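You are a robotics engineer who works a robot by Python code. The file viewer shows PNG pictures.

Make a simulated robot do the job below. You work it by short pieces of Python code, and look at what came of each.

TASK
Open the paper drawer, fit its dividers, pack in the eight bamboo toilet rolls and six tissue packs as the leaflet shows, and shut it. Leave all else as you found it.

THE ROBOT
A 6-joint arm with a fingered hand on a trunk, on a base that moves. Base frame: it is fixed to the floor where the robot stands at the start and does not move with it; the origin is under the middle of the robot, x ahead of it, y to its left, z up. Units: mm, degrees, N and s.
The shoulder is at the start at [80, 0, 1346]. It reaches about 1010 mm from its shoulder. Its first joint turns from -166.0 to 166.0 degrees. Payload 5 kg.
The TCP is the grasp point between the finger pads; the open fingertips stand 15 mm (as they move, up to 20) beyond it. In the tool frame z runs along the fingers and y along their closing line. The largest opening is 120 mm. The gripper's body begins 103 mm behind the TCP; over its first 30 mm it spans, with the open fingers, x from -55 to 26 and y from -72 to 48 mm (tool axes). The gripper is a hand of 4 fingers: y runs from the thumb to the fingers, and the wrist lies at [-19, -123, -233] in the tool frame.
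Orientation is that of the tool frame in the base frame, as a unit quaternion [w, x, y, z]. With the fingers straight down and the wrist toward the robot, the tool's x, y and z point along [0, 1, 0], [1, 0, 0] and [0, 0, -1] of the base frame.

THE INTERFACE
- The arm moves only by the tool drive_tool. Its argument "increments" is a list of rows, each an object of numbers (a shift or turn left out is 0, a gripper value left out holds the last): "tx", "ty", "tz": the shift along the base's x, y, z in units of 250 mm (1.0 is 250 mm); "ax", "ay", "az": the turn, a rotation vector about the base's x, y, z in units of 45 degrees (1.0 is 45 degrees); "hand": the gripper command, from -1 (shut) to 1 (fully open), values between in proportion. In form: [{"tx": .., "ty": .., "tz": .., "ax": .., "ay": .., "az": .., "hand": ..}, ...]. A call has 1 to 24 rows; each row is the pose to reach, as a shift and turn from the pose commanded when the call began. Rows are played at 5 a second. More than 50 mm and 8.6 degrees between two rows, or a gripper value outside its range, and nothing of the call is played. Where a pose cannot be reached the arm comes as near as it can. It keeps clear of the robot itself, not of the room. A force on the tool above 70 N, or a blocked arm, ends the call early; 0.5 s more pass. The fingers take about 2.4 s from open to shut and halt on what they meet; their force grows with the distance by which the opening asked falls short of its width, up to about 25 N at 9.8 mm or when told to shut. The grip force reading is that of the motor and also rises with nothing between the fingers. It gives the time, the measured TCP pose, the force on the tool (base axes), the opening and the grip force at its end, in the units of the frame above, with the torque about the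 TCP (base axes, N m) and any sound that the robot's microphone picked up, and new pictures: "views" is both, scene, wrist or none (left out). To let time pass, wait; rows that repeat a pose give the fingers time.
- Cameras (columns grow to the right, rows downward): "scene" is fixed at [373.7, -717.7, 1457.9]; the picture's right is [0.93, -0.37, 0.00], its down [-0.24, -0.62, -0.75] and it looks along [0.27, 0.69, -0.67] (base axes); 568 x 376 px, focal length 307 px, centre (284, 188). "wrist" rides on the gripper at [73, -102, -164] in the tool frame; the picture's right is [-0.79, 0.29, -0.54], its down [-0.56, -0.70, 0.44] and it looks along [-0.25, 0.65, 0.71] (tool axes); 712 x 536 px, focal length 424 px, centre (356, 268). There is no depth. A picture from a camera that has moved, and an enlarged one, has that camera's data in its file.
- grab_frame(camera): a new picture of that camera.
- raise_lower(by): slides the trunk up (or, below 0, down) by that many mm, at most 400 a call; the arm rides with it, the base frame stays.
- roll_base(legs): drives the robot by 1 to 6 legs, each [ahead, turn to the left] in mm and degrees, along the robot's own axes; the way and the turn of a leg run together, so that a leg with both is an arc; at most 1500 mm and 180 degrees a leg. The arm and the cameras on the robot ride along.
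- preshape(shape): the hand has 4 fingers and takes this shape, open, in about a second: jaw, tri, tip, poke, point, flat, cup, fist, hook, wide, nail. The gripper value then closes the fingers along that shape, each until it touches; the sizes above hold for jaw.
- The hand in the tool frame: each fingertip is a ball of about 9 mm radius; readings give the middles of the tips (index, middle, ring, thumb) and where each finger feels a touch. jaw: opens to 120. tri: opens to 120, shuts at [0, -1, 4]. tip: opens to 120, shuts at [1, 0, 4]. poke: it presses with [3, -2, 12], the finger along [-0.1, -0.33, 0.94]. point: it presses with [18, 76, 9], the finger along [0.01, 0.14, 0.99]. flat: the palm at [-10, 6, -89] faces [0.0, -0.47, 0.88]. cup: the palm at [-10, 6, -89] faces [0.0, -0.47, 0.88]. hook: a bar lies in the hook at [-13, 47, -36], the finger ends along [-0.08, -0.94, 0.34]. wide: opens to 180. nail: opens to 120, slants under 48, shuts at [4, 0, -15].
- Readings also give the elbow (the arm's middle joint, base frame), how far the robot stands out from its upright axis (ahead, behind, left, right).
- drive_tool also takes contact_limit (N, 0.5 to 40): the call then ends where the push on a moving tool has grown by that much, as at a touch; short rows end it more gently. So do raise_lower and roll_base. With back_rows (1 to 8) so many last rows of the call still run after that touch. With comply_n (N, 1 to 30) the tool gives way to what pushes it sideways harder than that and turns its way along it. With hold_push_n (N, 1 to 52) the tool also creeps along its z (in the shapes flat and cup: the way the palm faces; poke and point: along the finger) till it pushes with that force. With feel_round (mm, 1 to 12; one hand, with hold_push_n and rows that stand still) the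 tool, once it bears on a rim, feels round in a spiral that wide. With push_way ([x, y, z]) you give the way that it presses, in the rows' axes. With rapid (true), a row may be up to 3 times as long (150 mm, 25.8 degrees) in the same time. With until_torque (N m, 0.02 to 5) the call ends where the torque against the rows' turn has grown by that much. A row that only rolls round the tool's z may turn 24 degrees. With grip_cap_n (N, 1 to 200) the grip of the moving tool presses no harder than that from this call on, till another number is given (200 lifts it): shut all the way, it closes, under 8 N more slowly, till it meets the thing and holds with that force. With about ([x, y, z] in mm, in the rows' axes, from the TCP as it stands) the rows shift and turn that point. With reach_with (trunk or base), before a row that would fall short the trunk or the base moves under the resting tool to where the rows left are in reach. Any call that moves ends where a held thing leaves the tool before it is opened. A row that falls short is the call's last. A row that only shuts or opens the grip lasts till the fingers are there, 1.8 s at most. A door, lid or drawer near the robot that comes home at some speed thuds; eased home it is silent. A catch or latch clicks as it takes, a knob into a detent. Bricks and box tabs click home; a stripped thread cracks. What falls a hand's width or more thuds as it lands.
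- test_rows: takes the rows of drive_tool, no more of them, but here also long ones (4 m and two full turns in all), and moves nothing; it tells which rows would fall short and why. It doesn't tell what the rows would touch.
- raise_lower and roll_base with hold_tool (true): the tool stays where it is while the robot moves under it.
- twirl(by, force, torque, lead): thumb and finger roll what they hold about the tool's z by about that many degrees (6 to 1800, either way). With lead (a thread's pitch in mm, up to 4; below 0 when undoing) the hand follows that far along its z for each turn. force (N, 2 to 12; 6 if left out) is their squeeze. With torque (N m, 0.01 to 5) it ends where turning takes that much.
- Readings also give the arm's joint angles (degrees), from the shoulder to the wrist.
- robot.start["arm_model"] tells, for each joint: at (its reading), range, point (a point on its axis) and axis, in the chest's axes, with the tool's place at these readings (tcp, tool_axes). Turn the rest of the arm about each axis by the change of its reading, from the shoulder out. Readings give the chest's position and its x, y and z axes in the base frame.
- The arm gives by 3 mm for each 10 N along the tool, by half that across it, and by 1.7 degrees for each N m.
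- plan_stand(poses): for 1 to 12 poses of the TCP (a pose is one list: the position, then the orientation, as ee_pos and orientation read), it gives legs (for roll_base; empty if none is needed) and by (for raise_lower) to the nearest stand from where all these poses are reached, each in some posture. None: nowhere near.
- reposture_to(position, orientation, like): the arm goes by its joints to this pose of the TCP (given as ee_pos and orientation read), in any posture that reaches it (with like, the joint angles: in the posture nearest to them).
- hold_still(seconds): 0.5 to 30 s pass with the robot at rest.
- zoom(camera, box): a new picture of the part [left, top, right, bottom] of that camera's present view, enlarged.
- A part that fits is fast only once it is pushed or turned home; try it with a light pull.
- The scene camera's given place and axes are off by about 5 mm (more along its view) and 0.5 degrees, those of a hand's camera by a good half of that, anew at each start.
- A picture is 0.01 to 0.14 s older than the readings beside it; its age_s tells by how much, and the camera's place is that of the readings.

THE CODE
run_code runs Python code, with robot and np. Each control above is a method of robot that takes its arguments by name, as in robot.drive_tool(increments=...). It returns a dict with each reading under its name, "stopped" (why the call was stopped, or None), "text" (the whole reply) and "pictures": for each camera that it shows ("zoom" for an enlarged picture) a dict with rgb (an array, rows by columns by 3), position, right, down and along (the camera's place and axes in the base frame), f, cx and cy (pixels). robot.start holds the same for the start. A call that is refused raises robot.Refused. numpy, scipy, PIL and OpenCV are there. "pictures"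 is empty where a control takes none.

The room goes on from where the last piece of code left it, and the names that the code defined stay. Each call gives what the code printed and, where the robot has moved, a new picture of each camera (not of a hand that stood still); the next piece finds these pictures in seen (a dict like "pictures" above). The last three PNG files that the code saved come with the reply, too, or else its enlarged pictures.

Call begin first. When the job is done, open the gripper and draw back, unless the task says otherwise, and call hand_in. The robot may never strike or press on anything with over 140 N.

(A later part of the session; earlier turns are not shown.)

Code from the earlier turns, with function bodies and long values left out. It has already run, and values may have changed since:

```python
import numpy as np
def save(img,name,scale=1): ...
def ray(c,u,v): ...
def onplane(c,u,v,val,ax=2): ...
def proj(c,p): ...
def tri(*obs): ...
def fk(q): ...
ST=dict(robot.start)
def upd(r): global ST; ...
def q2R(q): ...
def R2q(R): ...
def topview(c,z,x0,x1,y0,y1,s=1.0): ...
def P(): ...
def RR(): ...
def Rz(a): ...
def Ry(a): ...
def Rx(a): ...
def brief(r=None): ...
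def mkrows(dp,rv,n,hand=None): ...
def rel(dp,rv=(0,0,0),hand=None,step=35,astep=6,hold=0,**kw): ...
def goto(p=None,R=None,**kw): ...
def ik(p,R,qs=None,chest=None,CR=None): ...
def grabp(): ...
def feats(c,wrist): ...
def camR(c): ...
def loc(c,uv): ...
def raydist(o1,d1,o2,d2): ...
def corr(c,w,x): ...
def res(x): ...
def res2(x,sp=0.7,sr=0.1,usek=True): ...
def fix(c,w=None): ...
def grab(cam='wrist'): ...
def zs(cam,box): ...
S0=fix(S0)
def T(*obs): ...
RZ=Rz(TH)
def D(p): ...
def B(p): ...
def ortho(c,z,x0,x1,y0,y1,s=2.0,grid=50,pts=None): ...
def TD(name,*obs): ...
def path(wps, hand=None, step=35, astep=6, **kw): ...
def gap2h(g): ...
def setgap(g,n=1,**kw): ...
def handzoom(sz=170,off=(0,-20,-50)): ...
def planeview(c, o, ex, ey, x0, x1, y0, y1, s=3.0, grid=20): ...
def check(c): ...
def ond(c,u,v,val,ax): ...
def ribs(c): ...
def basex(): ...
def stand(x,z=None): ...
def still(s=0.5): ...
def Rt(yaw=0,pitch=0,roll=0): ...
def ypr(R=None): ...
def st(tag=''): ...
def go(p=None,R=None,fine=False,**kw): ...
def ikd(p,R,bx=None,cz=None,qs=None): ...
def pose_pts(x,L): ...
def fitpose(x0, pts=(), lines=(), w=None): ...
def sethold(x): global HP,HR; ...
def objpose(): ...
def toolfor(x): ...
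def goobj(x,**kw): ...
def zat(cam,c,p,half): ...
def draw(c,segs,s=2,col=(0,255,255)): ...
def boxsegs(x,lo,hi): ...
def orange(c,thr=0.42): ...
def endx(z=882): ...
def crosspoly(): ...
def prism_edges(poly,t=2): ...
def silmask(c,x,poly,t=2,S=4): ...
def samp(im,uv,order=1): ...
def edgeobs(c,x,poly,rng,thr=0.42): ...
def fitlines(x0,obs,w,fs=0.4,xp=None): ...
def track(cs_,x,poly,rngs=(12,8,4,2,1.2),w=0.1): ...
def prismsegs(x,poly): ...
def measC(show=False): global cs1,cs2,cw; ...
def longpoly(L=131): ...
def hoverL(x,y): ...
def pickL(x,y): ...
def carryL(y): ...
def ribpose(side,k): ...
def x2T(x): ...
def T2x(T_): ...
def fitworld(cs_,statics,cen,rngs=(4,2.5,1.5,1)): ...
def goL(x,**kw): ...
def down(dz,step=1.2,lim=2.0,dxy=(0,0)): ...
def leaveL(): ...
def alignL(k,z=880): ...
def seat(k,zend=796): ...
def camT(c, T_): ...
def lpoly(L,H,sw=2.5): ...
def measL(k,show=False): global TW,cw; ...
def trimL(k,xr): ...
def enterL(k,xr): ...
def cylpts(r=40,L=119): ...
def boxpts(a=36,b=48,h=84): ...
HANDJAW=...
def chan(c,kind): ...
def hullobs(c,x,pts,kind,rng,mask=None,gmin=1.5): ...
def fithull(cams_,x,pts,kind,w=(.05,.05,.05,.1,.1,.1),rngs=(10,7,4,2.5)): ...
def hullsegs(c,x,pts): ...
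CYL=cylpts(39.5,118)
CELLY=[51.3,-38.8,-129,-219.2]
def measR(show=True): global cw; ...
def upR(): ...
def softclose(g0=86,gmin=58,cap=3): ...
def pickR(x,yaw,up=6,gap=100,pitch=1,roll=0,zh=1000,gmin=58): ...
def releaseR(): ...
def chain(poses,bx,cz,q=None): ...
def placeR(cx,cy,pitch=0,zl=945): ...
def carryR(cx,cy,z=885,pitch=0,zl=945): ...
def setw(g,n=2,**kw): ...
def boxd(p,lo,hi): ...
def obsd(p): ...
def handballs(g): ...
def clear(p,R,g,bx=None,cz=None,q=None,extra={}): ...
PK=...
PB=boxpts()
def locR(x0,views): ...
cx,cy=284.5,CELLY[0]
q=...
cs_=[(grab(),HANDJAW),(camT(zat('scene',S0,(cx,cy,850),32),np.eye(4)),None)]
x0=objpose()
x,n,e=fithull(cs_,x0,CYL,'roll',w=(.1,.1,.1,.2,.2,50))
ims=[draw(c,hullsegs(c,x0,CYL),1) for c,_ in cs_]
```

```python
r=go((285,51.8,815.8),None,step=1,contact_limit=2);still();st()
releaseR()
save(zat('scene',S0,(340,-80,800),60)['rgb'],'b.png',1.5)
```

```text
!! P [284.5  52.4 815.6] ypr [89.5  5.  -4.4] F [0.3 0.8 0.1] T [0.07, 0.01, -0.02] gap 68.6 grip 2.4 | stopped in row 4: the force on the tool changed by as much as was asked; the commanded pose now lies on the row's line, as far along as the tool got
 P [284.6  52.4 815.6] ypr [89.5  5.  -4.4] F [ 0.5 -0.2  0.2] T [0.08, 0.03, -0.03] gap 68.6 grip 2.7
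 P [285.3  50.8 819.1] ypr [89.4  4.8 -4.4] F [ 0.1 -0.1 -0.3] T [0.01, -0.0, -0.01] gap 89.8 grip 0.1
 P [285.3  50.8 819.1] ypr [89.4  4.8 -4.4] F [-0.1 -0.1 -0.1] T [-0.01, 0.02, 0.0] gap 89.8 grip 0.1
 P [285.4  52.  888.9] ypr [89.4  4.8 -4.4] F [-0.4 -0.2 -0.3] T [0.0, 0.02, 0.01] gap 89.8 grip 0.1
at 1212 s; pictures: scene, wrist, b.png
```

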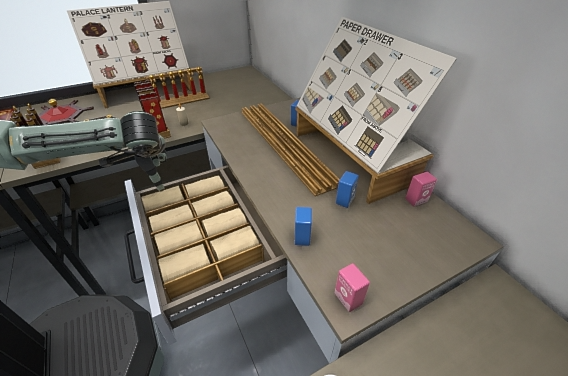

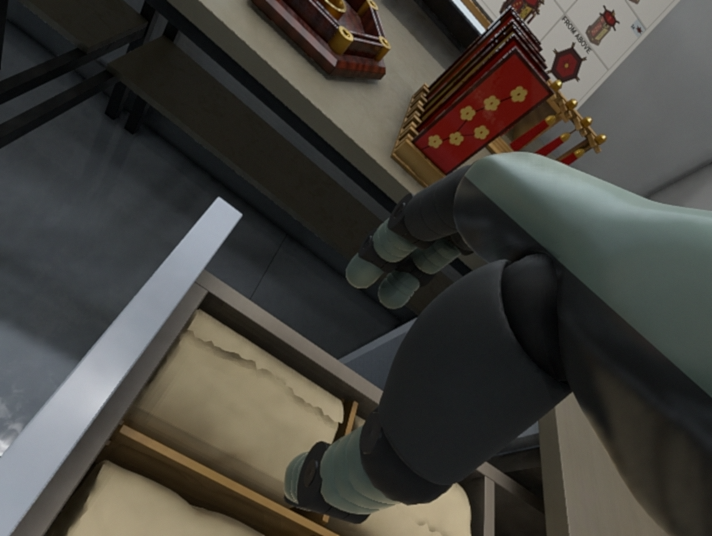

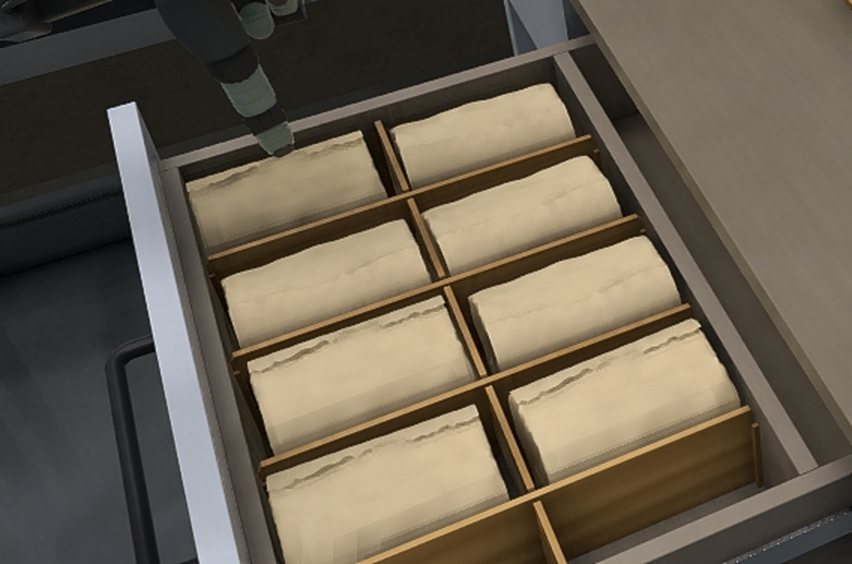

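```python
save(zs('scene',[320,98,400,162])['rgb'],'a.png',2)
save(zs('scene',[296,76,356,116])['rgb'],'b.png',2)
save(zs('scene',[280,160,450,320])['rgb'],'c.png',2)
```

```text
at 1212 s; pictures: a.png, b.png, c.png
```

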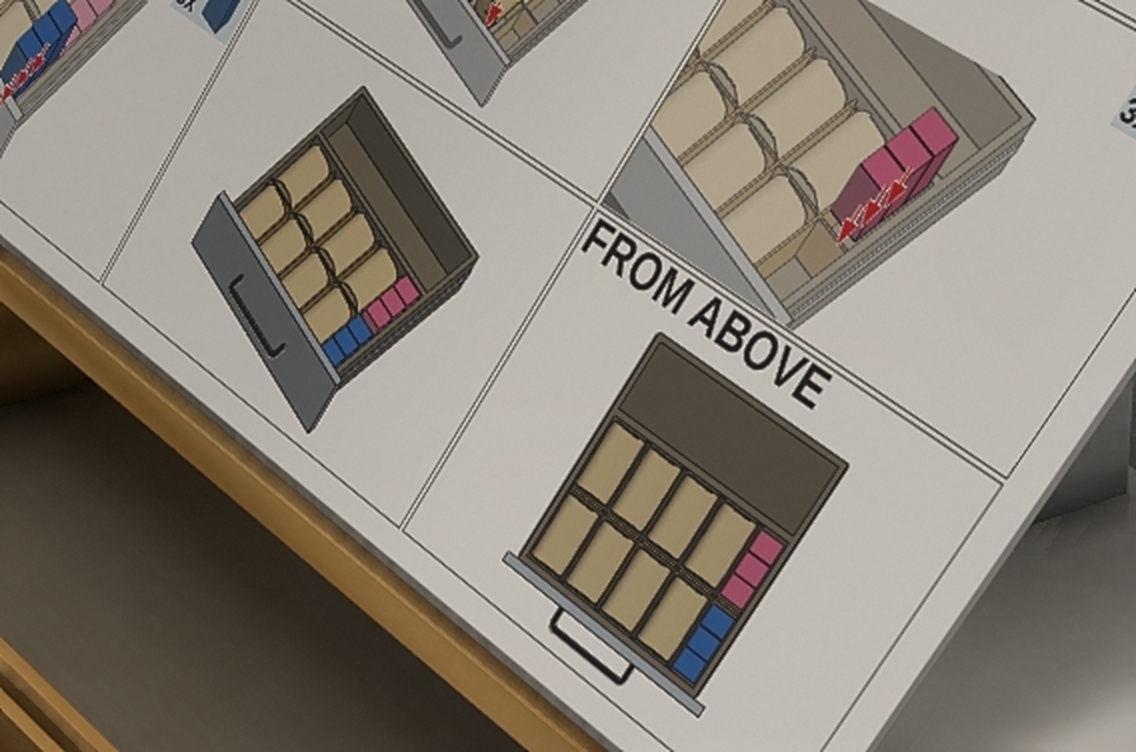

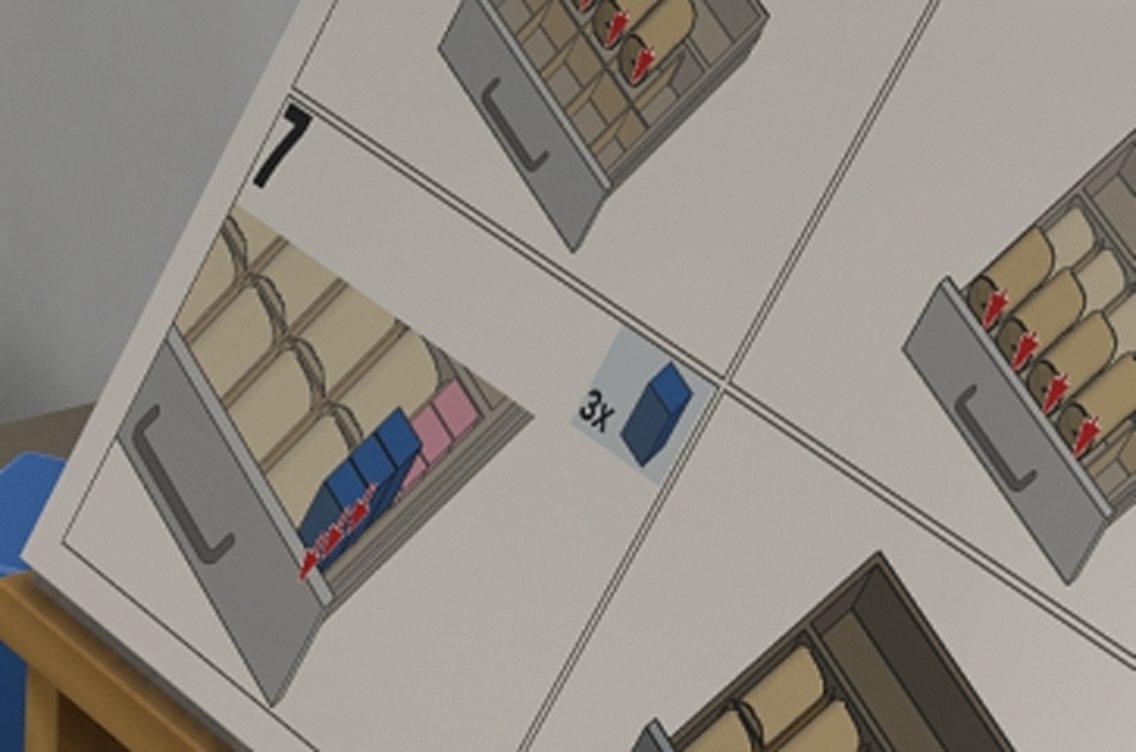

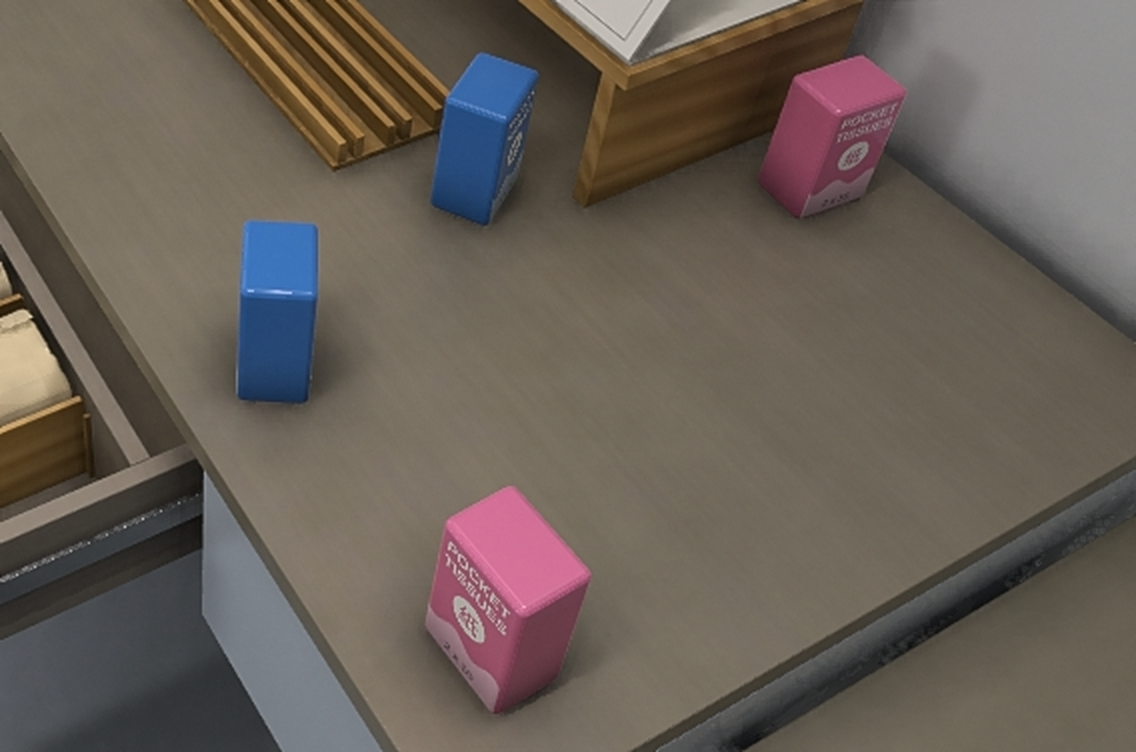

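```python
go((330,20,1020),Rt(45,0,0),step=25,astep=7);go((400,-200,1040),Rt(-20,0,0),step=25,astep=7)
setgap(48,3);print(ST['fingertips']);setgap(66,3);print(ST['fingertips'])
stand(-110)
vR=[]
VW=[((540,-340,1040),Rt(0,-10)),((520,-540,1030),Rt(-20,-10)),((500,-500,1040),Rt(-87,-5)),((490,-300,1040),Rt(-80,-5))]
q=ST['joint angles']
for p,R in VW: q=clear(p,R,66,basex(),None,q,extra={k:PK[k] for k in ('pF','bF','bM')})
for p,R in VW:
    go(p,R,step=25,astep=7);still();vR.append((grab(),HANDJAW))
for k in ('pF','bF','bM'):
    cs_=vR+[(camT(zat('scene',S0,PK[k][:3],26),np.eye(4)),None)]
    x,n,e=fithull(cs_,PK[k],PB,'pink' if k[0]=='p' else 'blue',w=(.05,.05,.3,.05,50,50));print(k,PK[k],x,n,e);PK[k]=x
ims=[draw(c,sum([hullsegs(c,PK[k],PB) for k in ('pF','bF','bM')],[]),1) for c,_ in vR]
save(np.hstack(ims[:2]),'a.png');save(np.hstack(ims[2:]),'b.png')
```

```text
[[11.4, 33.1, 5.6], [-10.8, 32.8, 4.6], [-32.2, -8.5, -64.6], [0.4, -33.6, 3.8]]
[[10.6, 42.0, 4.4], [-10.8, 41.1, 4.6], [-32.2, -8.5, -64.6], [-0.7, -42.6, 4.1]]
[ 540 -340 1040] [ -0. -10.   0.] [ 37.7  35.9   0.   68.2  15.7 -82.1 -35.4] 0.0 {}
[ 520 -540 1030] [-20. -10.   0.] [ 49.9  63.4   0.   11.9  15.8 -51.1 -35.7] 5.7 {}
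[ 500 -500 1040] [-87.  -5.   0.] [ 39.1  67.9   0.    2.  -29.7 -58.9  62.8] 33.0 {}
[ 490 -300 1040] [-80.  -5.   0.] [ 22.4  66.    0.    2.  -31.8 -78.   70.6] 102.6 {}
!! P [ 521.  -528.3 1033.2] ypr [-19.  -10.1   0.3] F [0.2 1.1 0.5] T [0.03, 0.01, -0.01] gap 64.7 grip 0.0 | out of reach, approached as far as the arm can: row 9 (row 9: the arm is stretched; short by 12.0 mm and 1.0 degrees)
Traceback (most recent call last):
  File "code125", line 9, in <module>
    go(p,R,step=25,astep=7);still();vR.append((grab(),HANDJAW))
    ~~^^^^^^^^^^^^^^^^^^^^^
  File "code34", line 24, in go
    if 'contact_limit' not in kw: raise RuntimeError('move ended early')
                                  ^^^^^^^^^^^^^^^^^^^^^^^^^^^^^^^^^^^^^^
RuntimeError: move ended early
at 1226 s; pictures: scene, wrist
```

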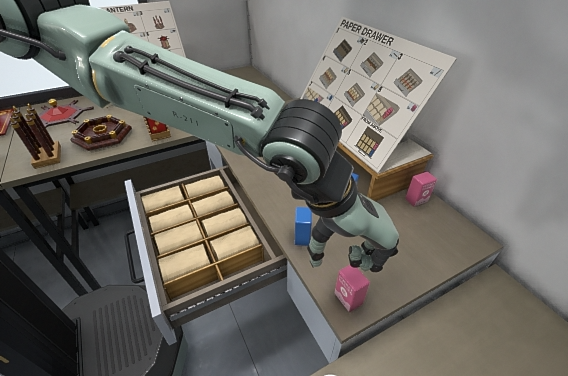

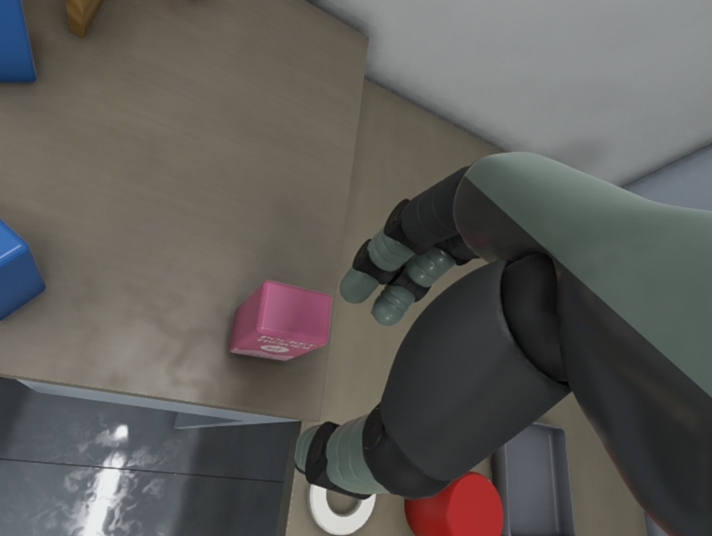

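```python
still();vR.append((grab(),HANDJAW))
upd(robot.roll_base(legs=[[float(20-basex()),0]],hold_tool=True));st();print(basex())
VW=[((500,-500,1040),Rt(-87,-5)),((490,-330,1040),Rt(-70,-5))]
q=ST['joint angles']
for p,R in VW: q=clear(p,R,66,basex(),None,q,extra={k:PK[k] for k in ('pF','bF','bM')})
for p,R in VW:
    go(p,R,step=25,astep=7);still();vR.append((grab(),HANDJAW))
for k in ('pF','bF','bM'):
    cs_=vR+[(camT(zat('scene',S0,PK[k][:3],26),np.eye(4)),None)]
    x,n,e=fithull(cs_,PK[k],PB,'pink' if k[0]=='p' else 'blue',w=(.05,.05,.3,.05,50,50));print(k,PK[k],x,n,e);PK[k]=x
ims=[draw(c,sum([hullsegs(c,PK[k],PB) for k in ('pF','bF','bM')],[]),1) for c,_ in vR]
save(np.hstack(ims[:2]),'a.png');save(np.hstack(ims[2:]),'b.png')
```

```text
P [ 518.1 -529.1 1032.7] ypr [-19.1 -10.1   0.2] F [ 0.2  0.1 -0.1] T [-0.02, -0.02, -0.02] gap 64.7 grip 0.0
21.271239744029153
[ 500 -500 1040] [-87.  -5.   0.] [ 48.3  26.6   0.   83.1 -20.  -84.5  37.4] 0.0 {}
[ 490 -330 1040] [-70.  -5.   0.] [ 37.2   8.5   0.  110.  -17.3 -91.1  29.4] 0.0 {}
pF [ 565.8 -525.6  903.6    3.2    0.     0. ] [ 566.1 -526.   901.7    1.6   -0.     0. ] 204 0.65
bF [ 560.4 -320.8  905.3  -25.4   -0.    -0. ] [ 562.  -339.1  902.6  -29.4    0.     0. ] 147 0.72
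bM [ 731.6 -267.1  896.6  -49.4    0.    -0. ] [ 736.2 -279.3  902.2  -57.7    0.    -0. ] 139 0.4
at 1235 s; pictures: scene, wrist, a.png, b.png
```

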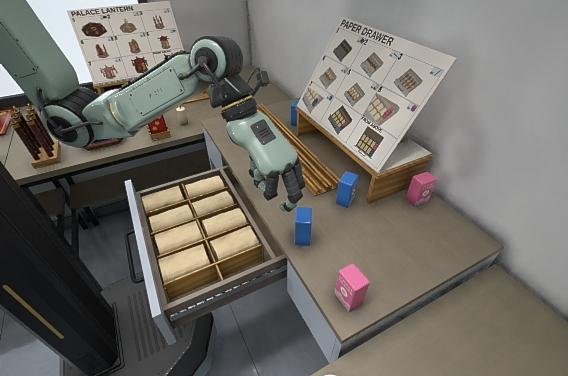

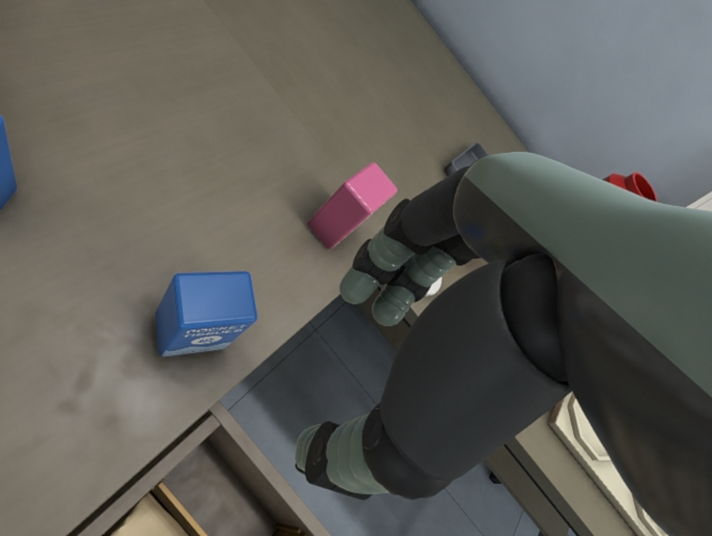

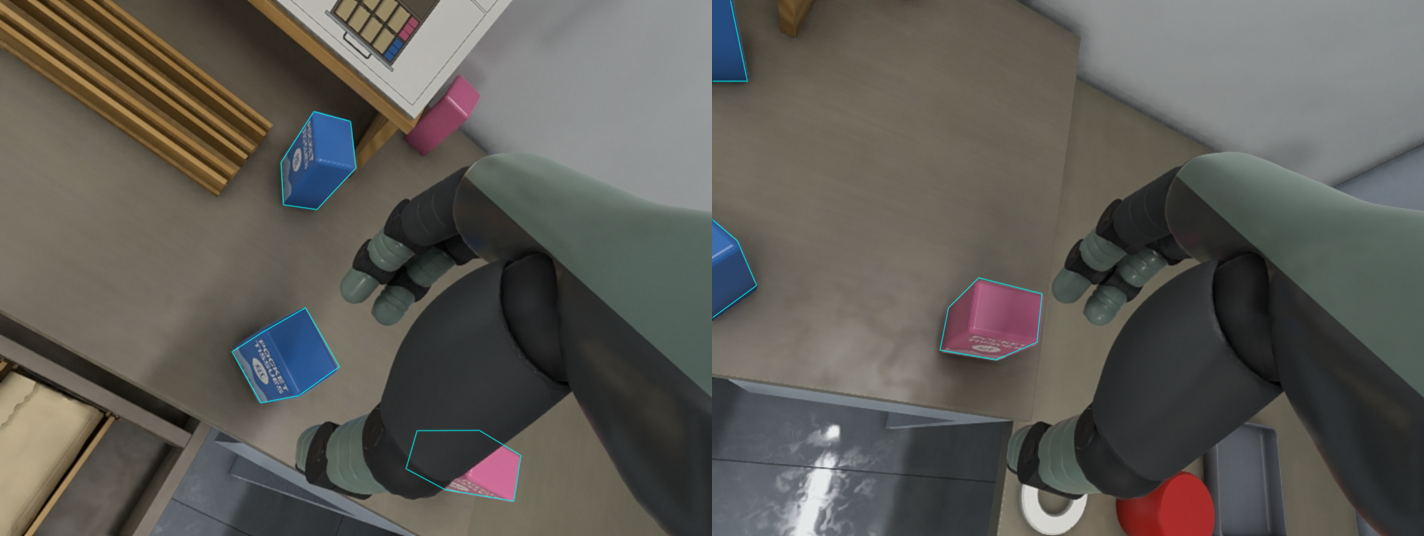

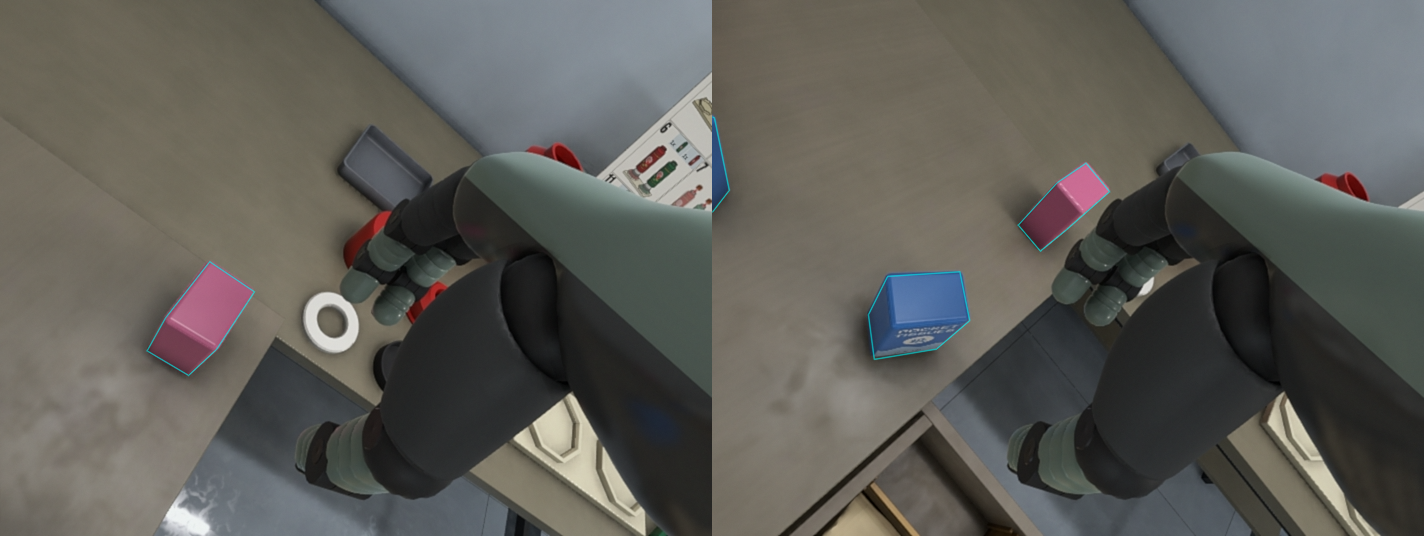

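```python
PTOP=943.5
def grasppose(x,R,depth=8.5):
    Rd=RZ.T@R
    fz=max((Rd@np.array([s,33,5.]))[2] for s in (11,-11))
    mid=Rd@np.array([0,0,4.5])
    return np.array([x[0]-mid[0],x[1]-mid[1],PTOP-depth-max(fz,(Rd@np.array([0,-33,4.]))[2])])
def pickP(x,R,gap=66,up=50,cap=3,depth=8.5):
    p=grasppose(x,R,depth)
    go(p+[0,0,up],R,step=15,hand=gap2h(gap))
    go(p+[0,0,28],R,step=10,fine=True)
    r=go(p,R,step=3,contact_limit=1.8);assert not r['stopped']
    still();go(p,R,hold=1);still();st('down')
    softclose(60,36,cap)
    sethold(np.array([x[0],x[1],PTOP-42,x[3],0,0.]))
    rel((0,0,8),step=2);still(2);st('lifted')
x=PK['pF'];R=Rt(x[3]-90,6,0);clear(grasppose(x,R),R,66,basex(),None,ST['joint angles'],extra={'bF':PK['bF']})
go((540,-480,1030),R,step=20)
pickP(x,R)
save(zat('scene',S0,(x[0],x[1],930),30)['rgb'],'b.png',1.5)
```

```text
[ 566. -526.  937.] [-88.4   6.    0. ] [ 42.2  32.5   0.   51.8 -36.4 -57.9  59.9] 0.0 {}
down P [ 565.6 -525.4  936.7] ypr [-88.6   6.   -0. ] F [ 0.   0.3 -0.2] T [0.03, -0.01, -0.01] gap 65.0 grip 0.0
closed at cmd 44 P [ 565.5 -525.3  936.8] ypr [-88.6   6.   -0. ] F [-0.  -0.   0.4] T [0.07, 0.02, -0.01] gap 49.2 grip 2.9
    [33.7, 33.6, -6.4, -35.3]
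lifted P [ 565.7 -526.1  944.5] ypr [-88.6   6.   -0. ] F [ 0.1  0.1 -0.1] T [0.01, 0.02, 0.01] gap 49.7 grip 3.2
at 1255 s; pictures: scene, wrist, b.png
```

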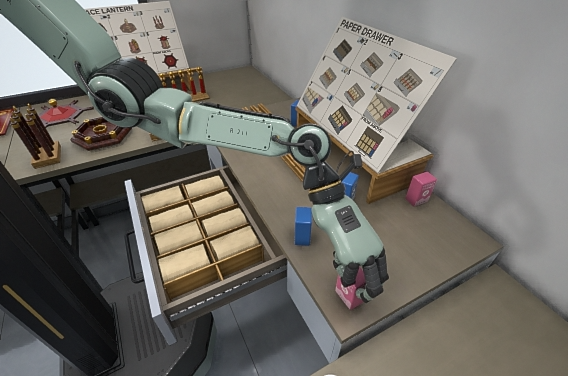

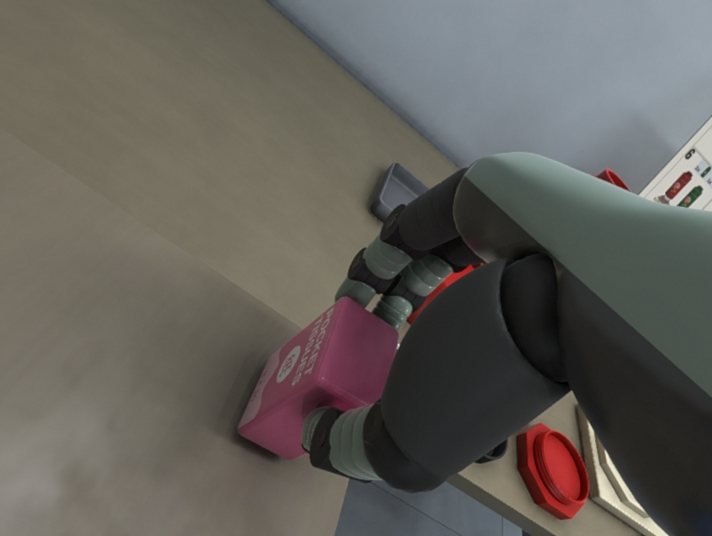

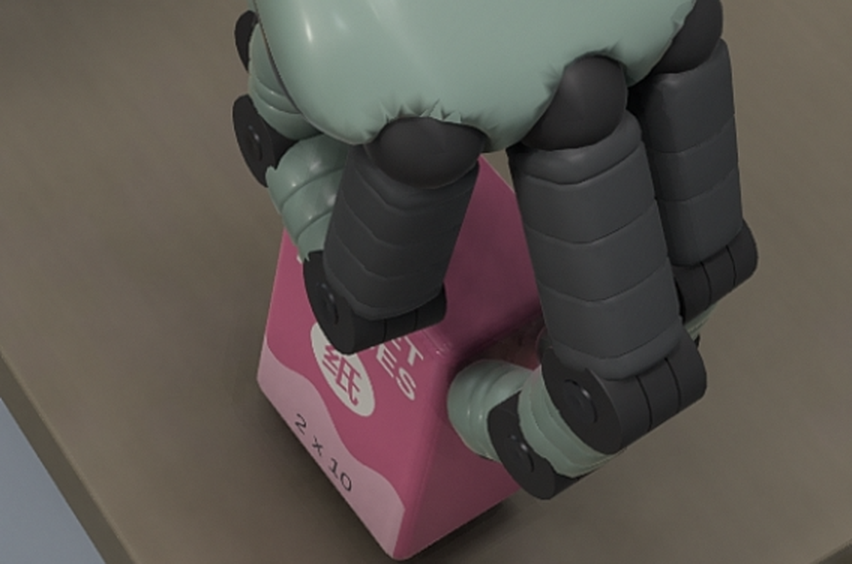

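```python
PY=-296.
go((565,-526,970),None,step=10);go((440,-490,970),None,step=20)
upd(robot.roll_base(legs=[[float(-130-basex()),0]],hold_tool=True));st();print(basex(),ST['joint angles'])
goobj([420,-330,915,0,0,0],step=20);goobj([417.7,PY,858,0,0,0],step=10,fine=True);st()
def cellsegs(c):
    L=[]
    for x0,x1 in ((218.3,348.7),(352.7,482.7)):
        L+=[((x0,-266.3,796),(x1,-266.3,796)),((x0,-325.7,803),(x1,-325.7,803))]
    L+=[((218.3,-262,803),(218.3,-325.7,803)),((482.7,-262,803),(482.7,-325.7,803)),((348.7,-266.3,796),(348.7,-325.7,796)),((352.7,-266.3,796),(352.7,-325.7,796))]
    return L
cs_=[(grab(),HANDJAW),(camT(zat('scene',S0,(417,PY,830),34),np.eye(4)),None)]
x0=objpose();x,n,e=fithull(cs_,x0,PB,'pink',w=(.1,.1,.1,.2,.2,.2));print(x0,x,n,e)
ims=[draw(c,hullsegs(c,x,PB)+cellsegs(c),1) for c,_ in cs_];save(ims[0],'a.png',1.4);save(ims[1],'b.png',1.5)
```

```text
P [ 442.3 -489.8  969.7] ypr [-88.6   6.   -0. ] F [ 0.2 -0.3 -1. ] T [-0.03, 0.01, 0.01] gap 48.4 grip 2.7
-129.80055940392364 [37.5, 30.5, 0.0, 60.8, -36.1, -66.4, 59.7]
 P [ 417.3 -294.9  893.1] ypr [-90.1   5.7  -0.1] F [-0.1 -0.4 -0.2] T [-0.02, 0.0, -0.01] gap 48.4 grip 3.3
[ 417.9 -295.6  857.8    0.2    0.     0.2] [ 418.  -295.8  859.2    0.6   -3.6    0. ] 55 0.48
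at 1267 s; pictures: scene, wrist, a.png, b.png
```

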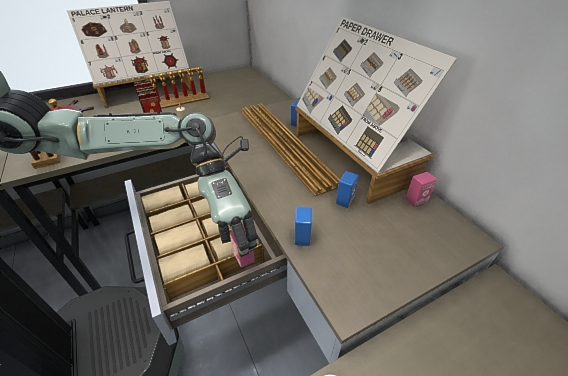

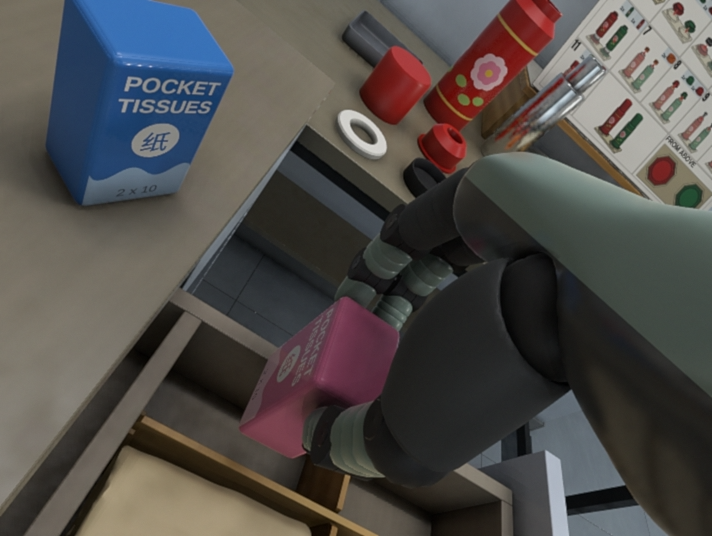

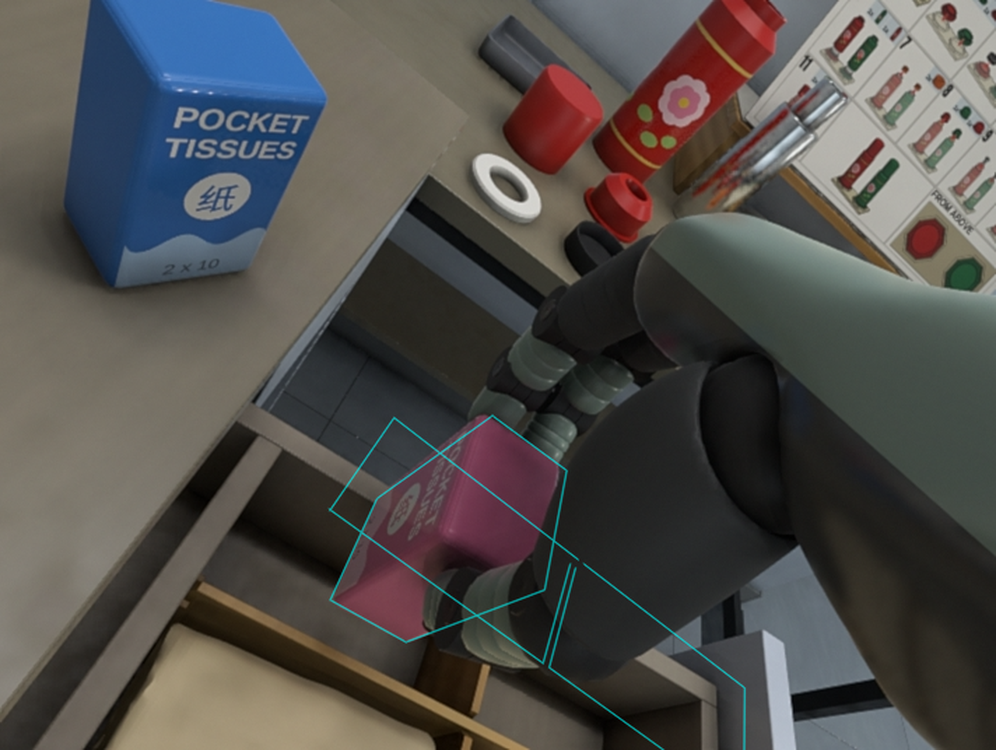

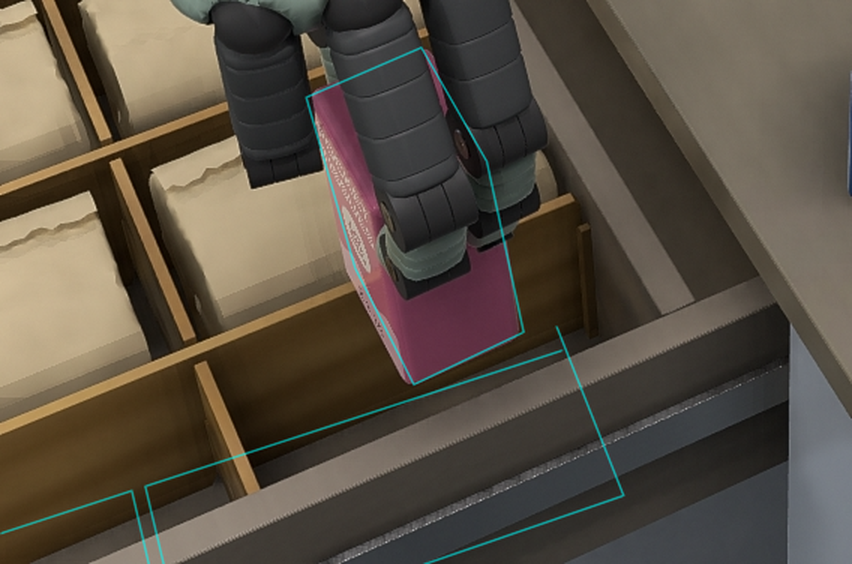

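```python
_cs=cellsegs
def cells(): return [(B(np.array(a,float)),B(np.array(b,float))) for a,b in _cs(None)]
cw=grab();cz_=fix(zat('wrist',cw,objpose()[:3],110)) if False else None
ims=[draw(c,hullsegs(c,x0,PB)+cells(),1) for c,_ in cs_];save(ims[0][250:,100:560],'a.png',2.4);save(ims[1],'b.png',1.8)
```

```text
at 1267 s; pictures: a.png, b.png
```

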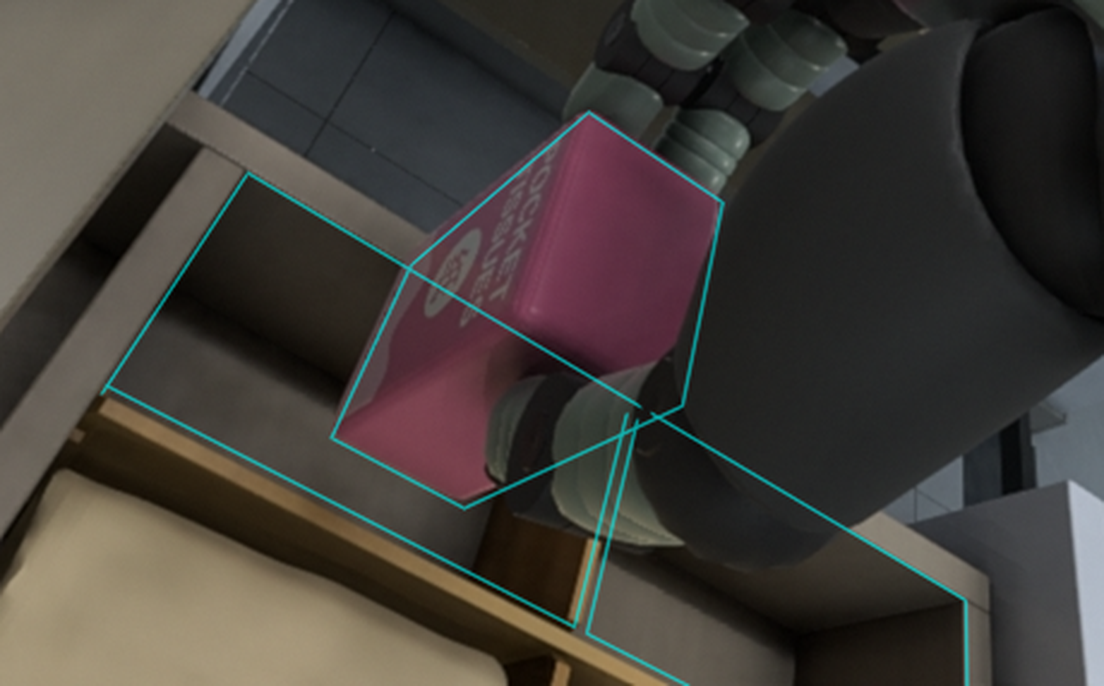

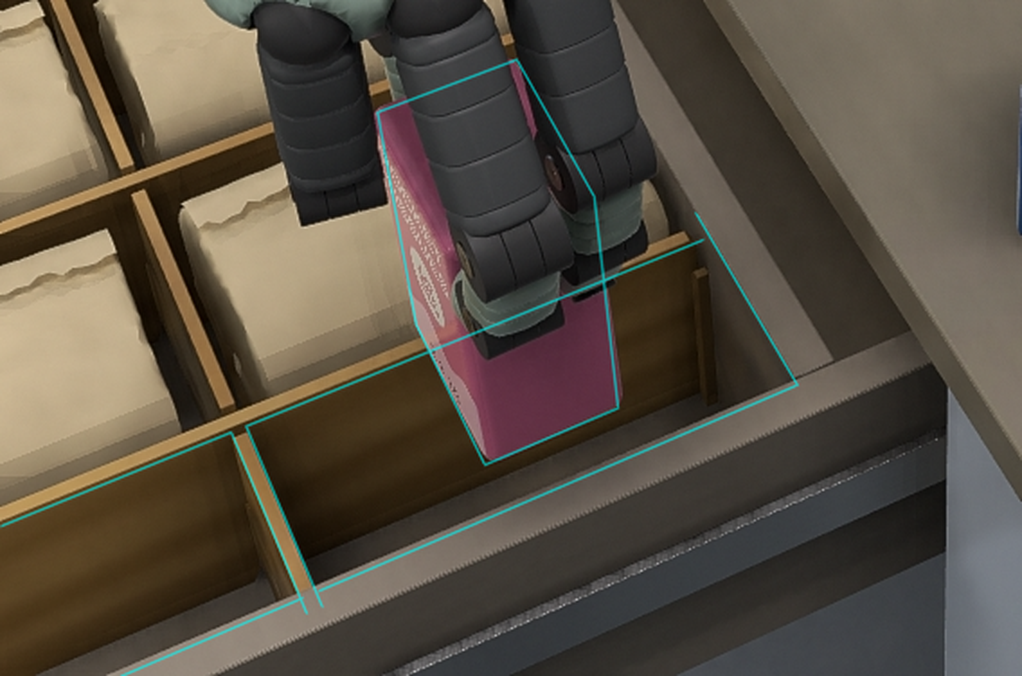

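```python
sethold(np.array([418,-295.8,858.8,0.4,-2.6,0.1]))
def lowerP(cx,cy=PY,margin=1.0):
    goobj([cx,cy,853,0,0,0],fine=True,step=5)
    p,R=toolfor(np.array([cx,cy,853,0,0,0.]));Rd=RZ.T@R
    dz=-1e9
    for t in [ST['fingertips'][i] for i in (0,1,3)]:
        w=p+Rd@np.array(t);lim=(803 if w[1]<cy else 796.5)+9+margin
        dz=max(dz,lim-w[2])
    pe=p+[0,0,dz]
    r=go(pe+[0,0,10],R,step=3,contact_limit=1.6)
    if not r['stopped']:
        still();r=go(pe,R,step=1.5,contact_limit=1.6)
    still();st();print('target',pe,'pack',objpose(),'bottom over floor',round(objpose()[2]-42-726,1))
    return not r['stopped']
lowerP(417.5)
save(zat('scene',S0,(417,PY,800),34)['rgb'],'b.png',1.5)
```

```text
!! P [ 418.7 -295.7  817.2] ypr [-90.5   6.   -2.5] F [-0.4  0.2  0.8] T [-0.03, -0.04, 0.01] gap 48.7 grip 2.8 | stopped in row 8: the force on the tool changed by as much as was asked; the commanded pose now lies on the row's line, as far along as the tool got
 P [ 418.6 -295.8  817.2] ypr [-90.5   6.   -2.5] F [0.1 0.6 0.6] T [-0.02, -0.02, -0.03] gap 48.7 grip 3.0
target [ 418.4 -295.1  815.2] pack [ 417.9 -296.8  782.9   -0.2   -0.2   -0.1] bottom over floor 14.9
at 1277 s; pictures: scene, wrist, b.png
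```

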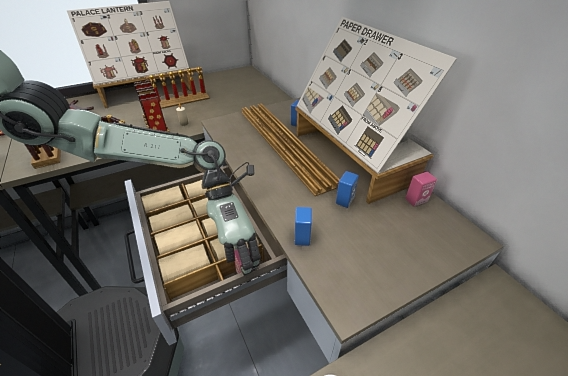

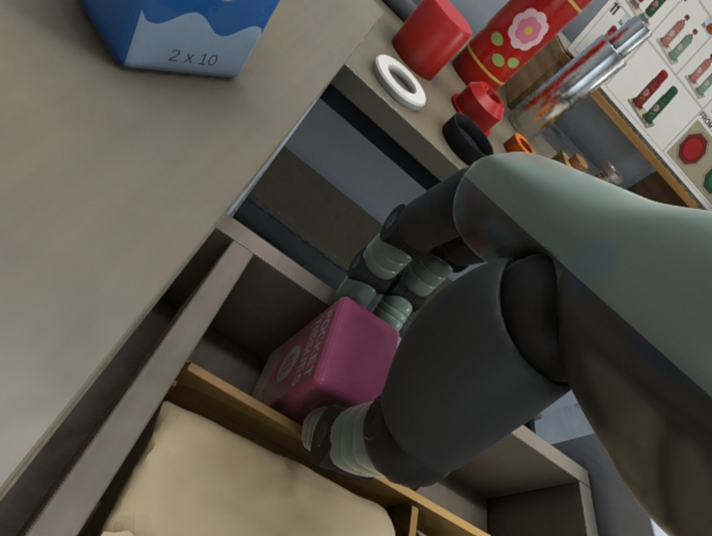

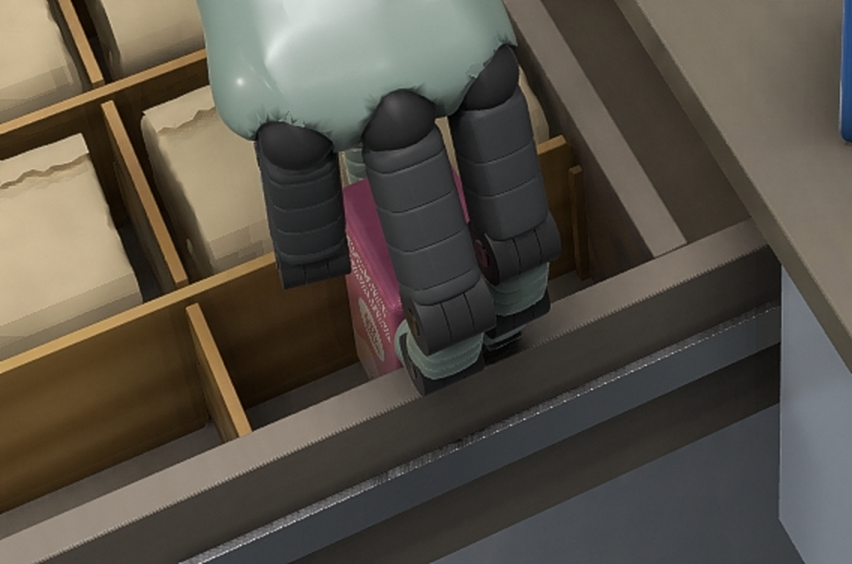

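```python
def releaseP(up=70):
    if D(ST['mean force'])[2]>0.3: rel((0,0,1.0),hold=1)
    g0=ST['finger_gap']
    rows=[{'hand':gap2h(g)} for g in [g0-1]*2+[g0+2.2]*3+[g0+5.4]*2+[g0+8.6,g0+12,g0+12]]
    r=upd(robot.drive_tool(increments=rows));st('open')
    still(1.0)
    r=rel((0,0,up),step=10,contact_limit=3);st()
def seeP(cx,kind,cy=PY):
    still();cs_=[(grab(),HANDJAW),(camT(zat('scene',S0,(cx,cy,800),34),np.eye(4)),None)]
    x0=np.array([cx,cy,768,0,0,0.])
    ims=[draw(c,topsegs(x0)+cells(),1) for c,_ in cs_];save(ims[0],'a.png',1.4);save(ims[1],'b.png',1.5);return cs_
def topsegs(x):
    pw=pose_pts(x,np.array([[18,24,42],[-18,24,42],[-18,-24,42],[18,-24,42.]]));return [(pw[i],pw[(i+1)%4]) for i in range(4)]
releaseP();cs_=seeP(417.7,'pink')
```

```text
open P [ 418.9 -294.9  817.9] ypr [-90.5   6.   -2.5] F [ 0.1  0.2 -0.2] T [-0.02, 0.0, 0.02] gap 60.1 grip 0.1
 P [ 417.9 -294.9  889.9] ypr [-90.5   5.9  -2.5] F [ 1.5 -0.5 -0.7] T [-0.03, -0.02, 0.0] gap 60.4 grip 0.2
at 1285 s; pictures: scene, wrist, a.png, b.png
```

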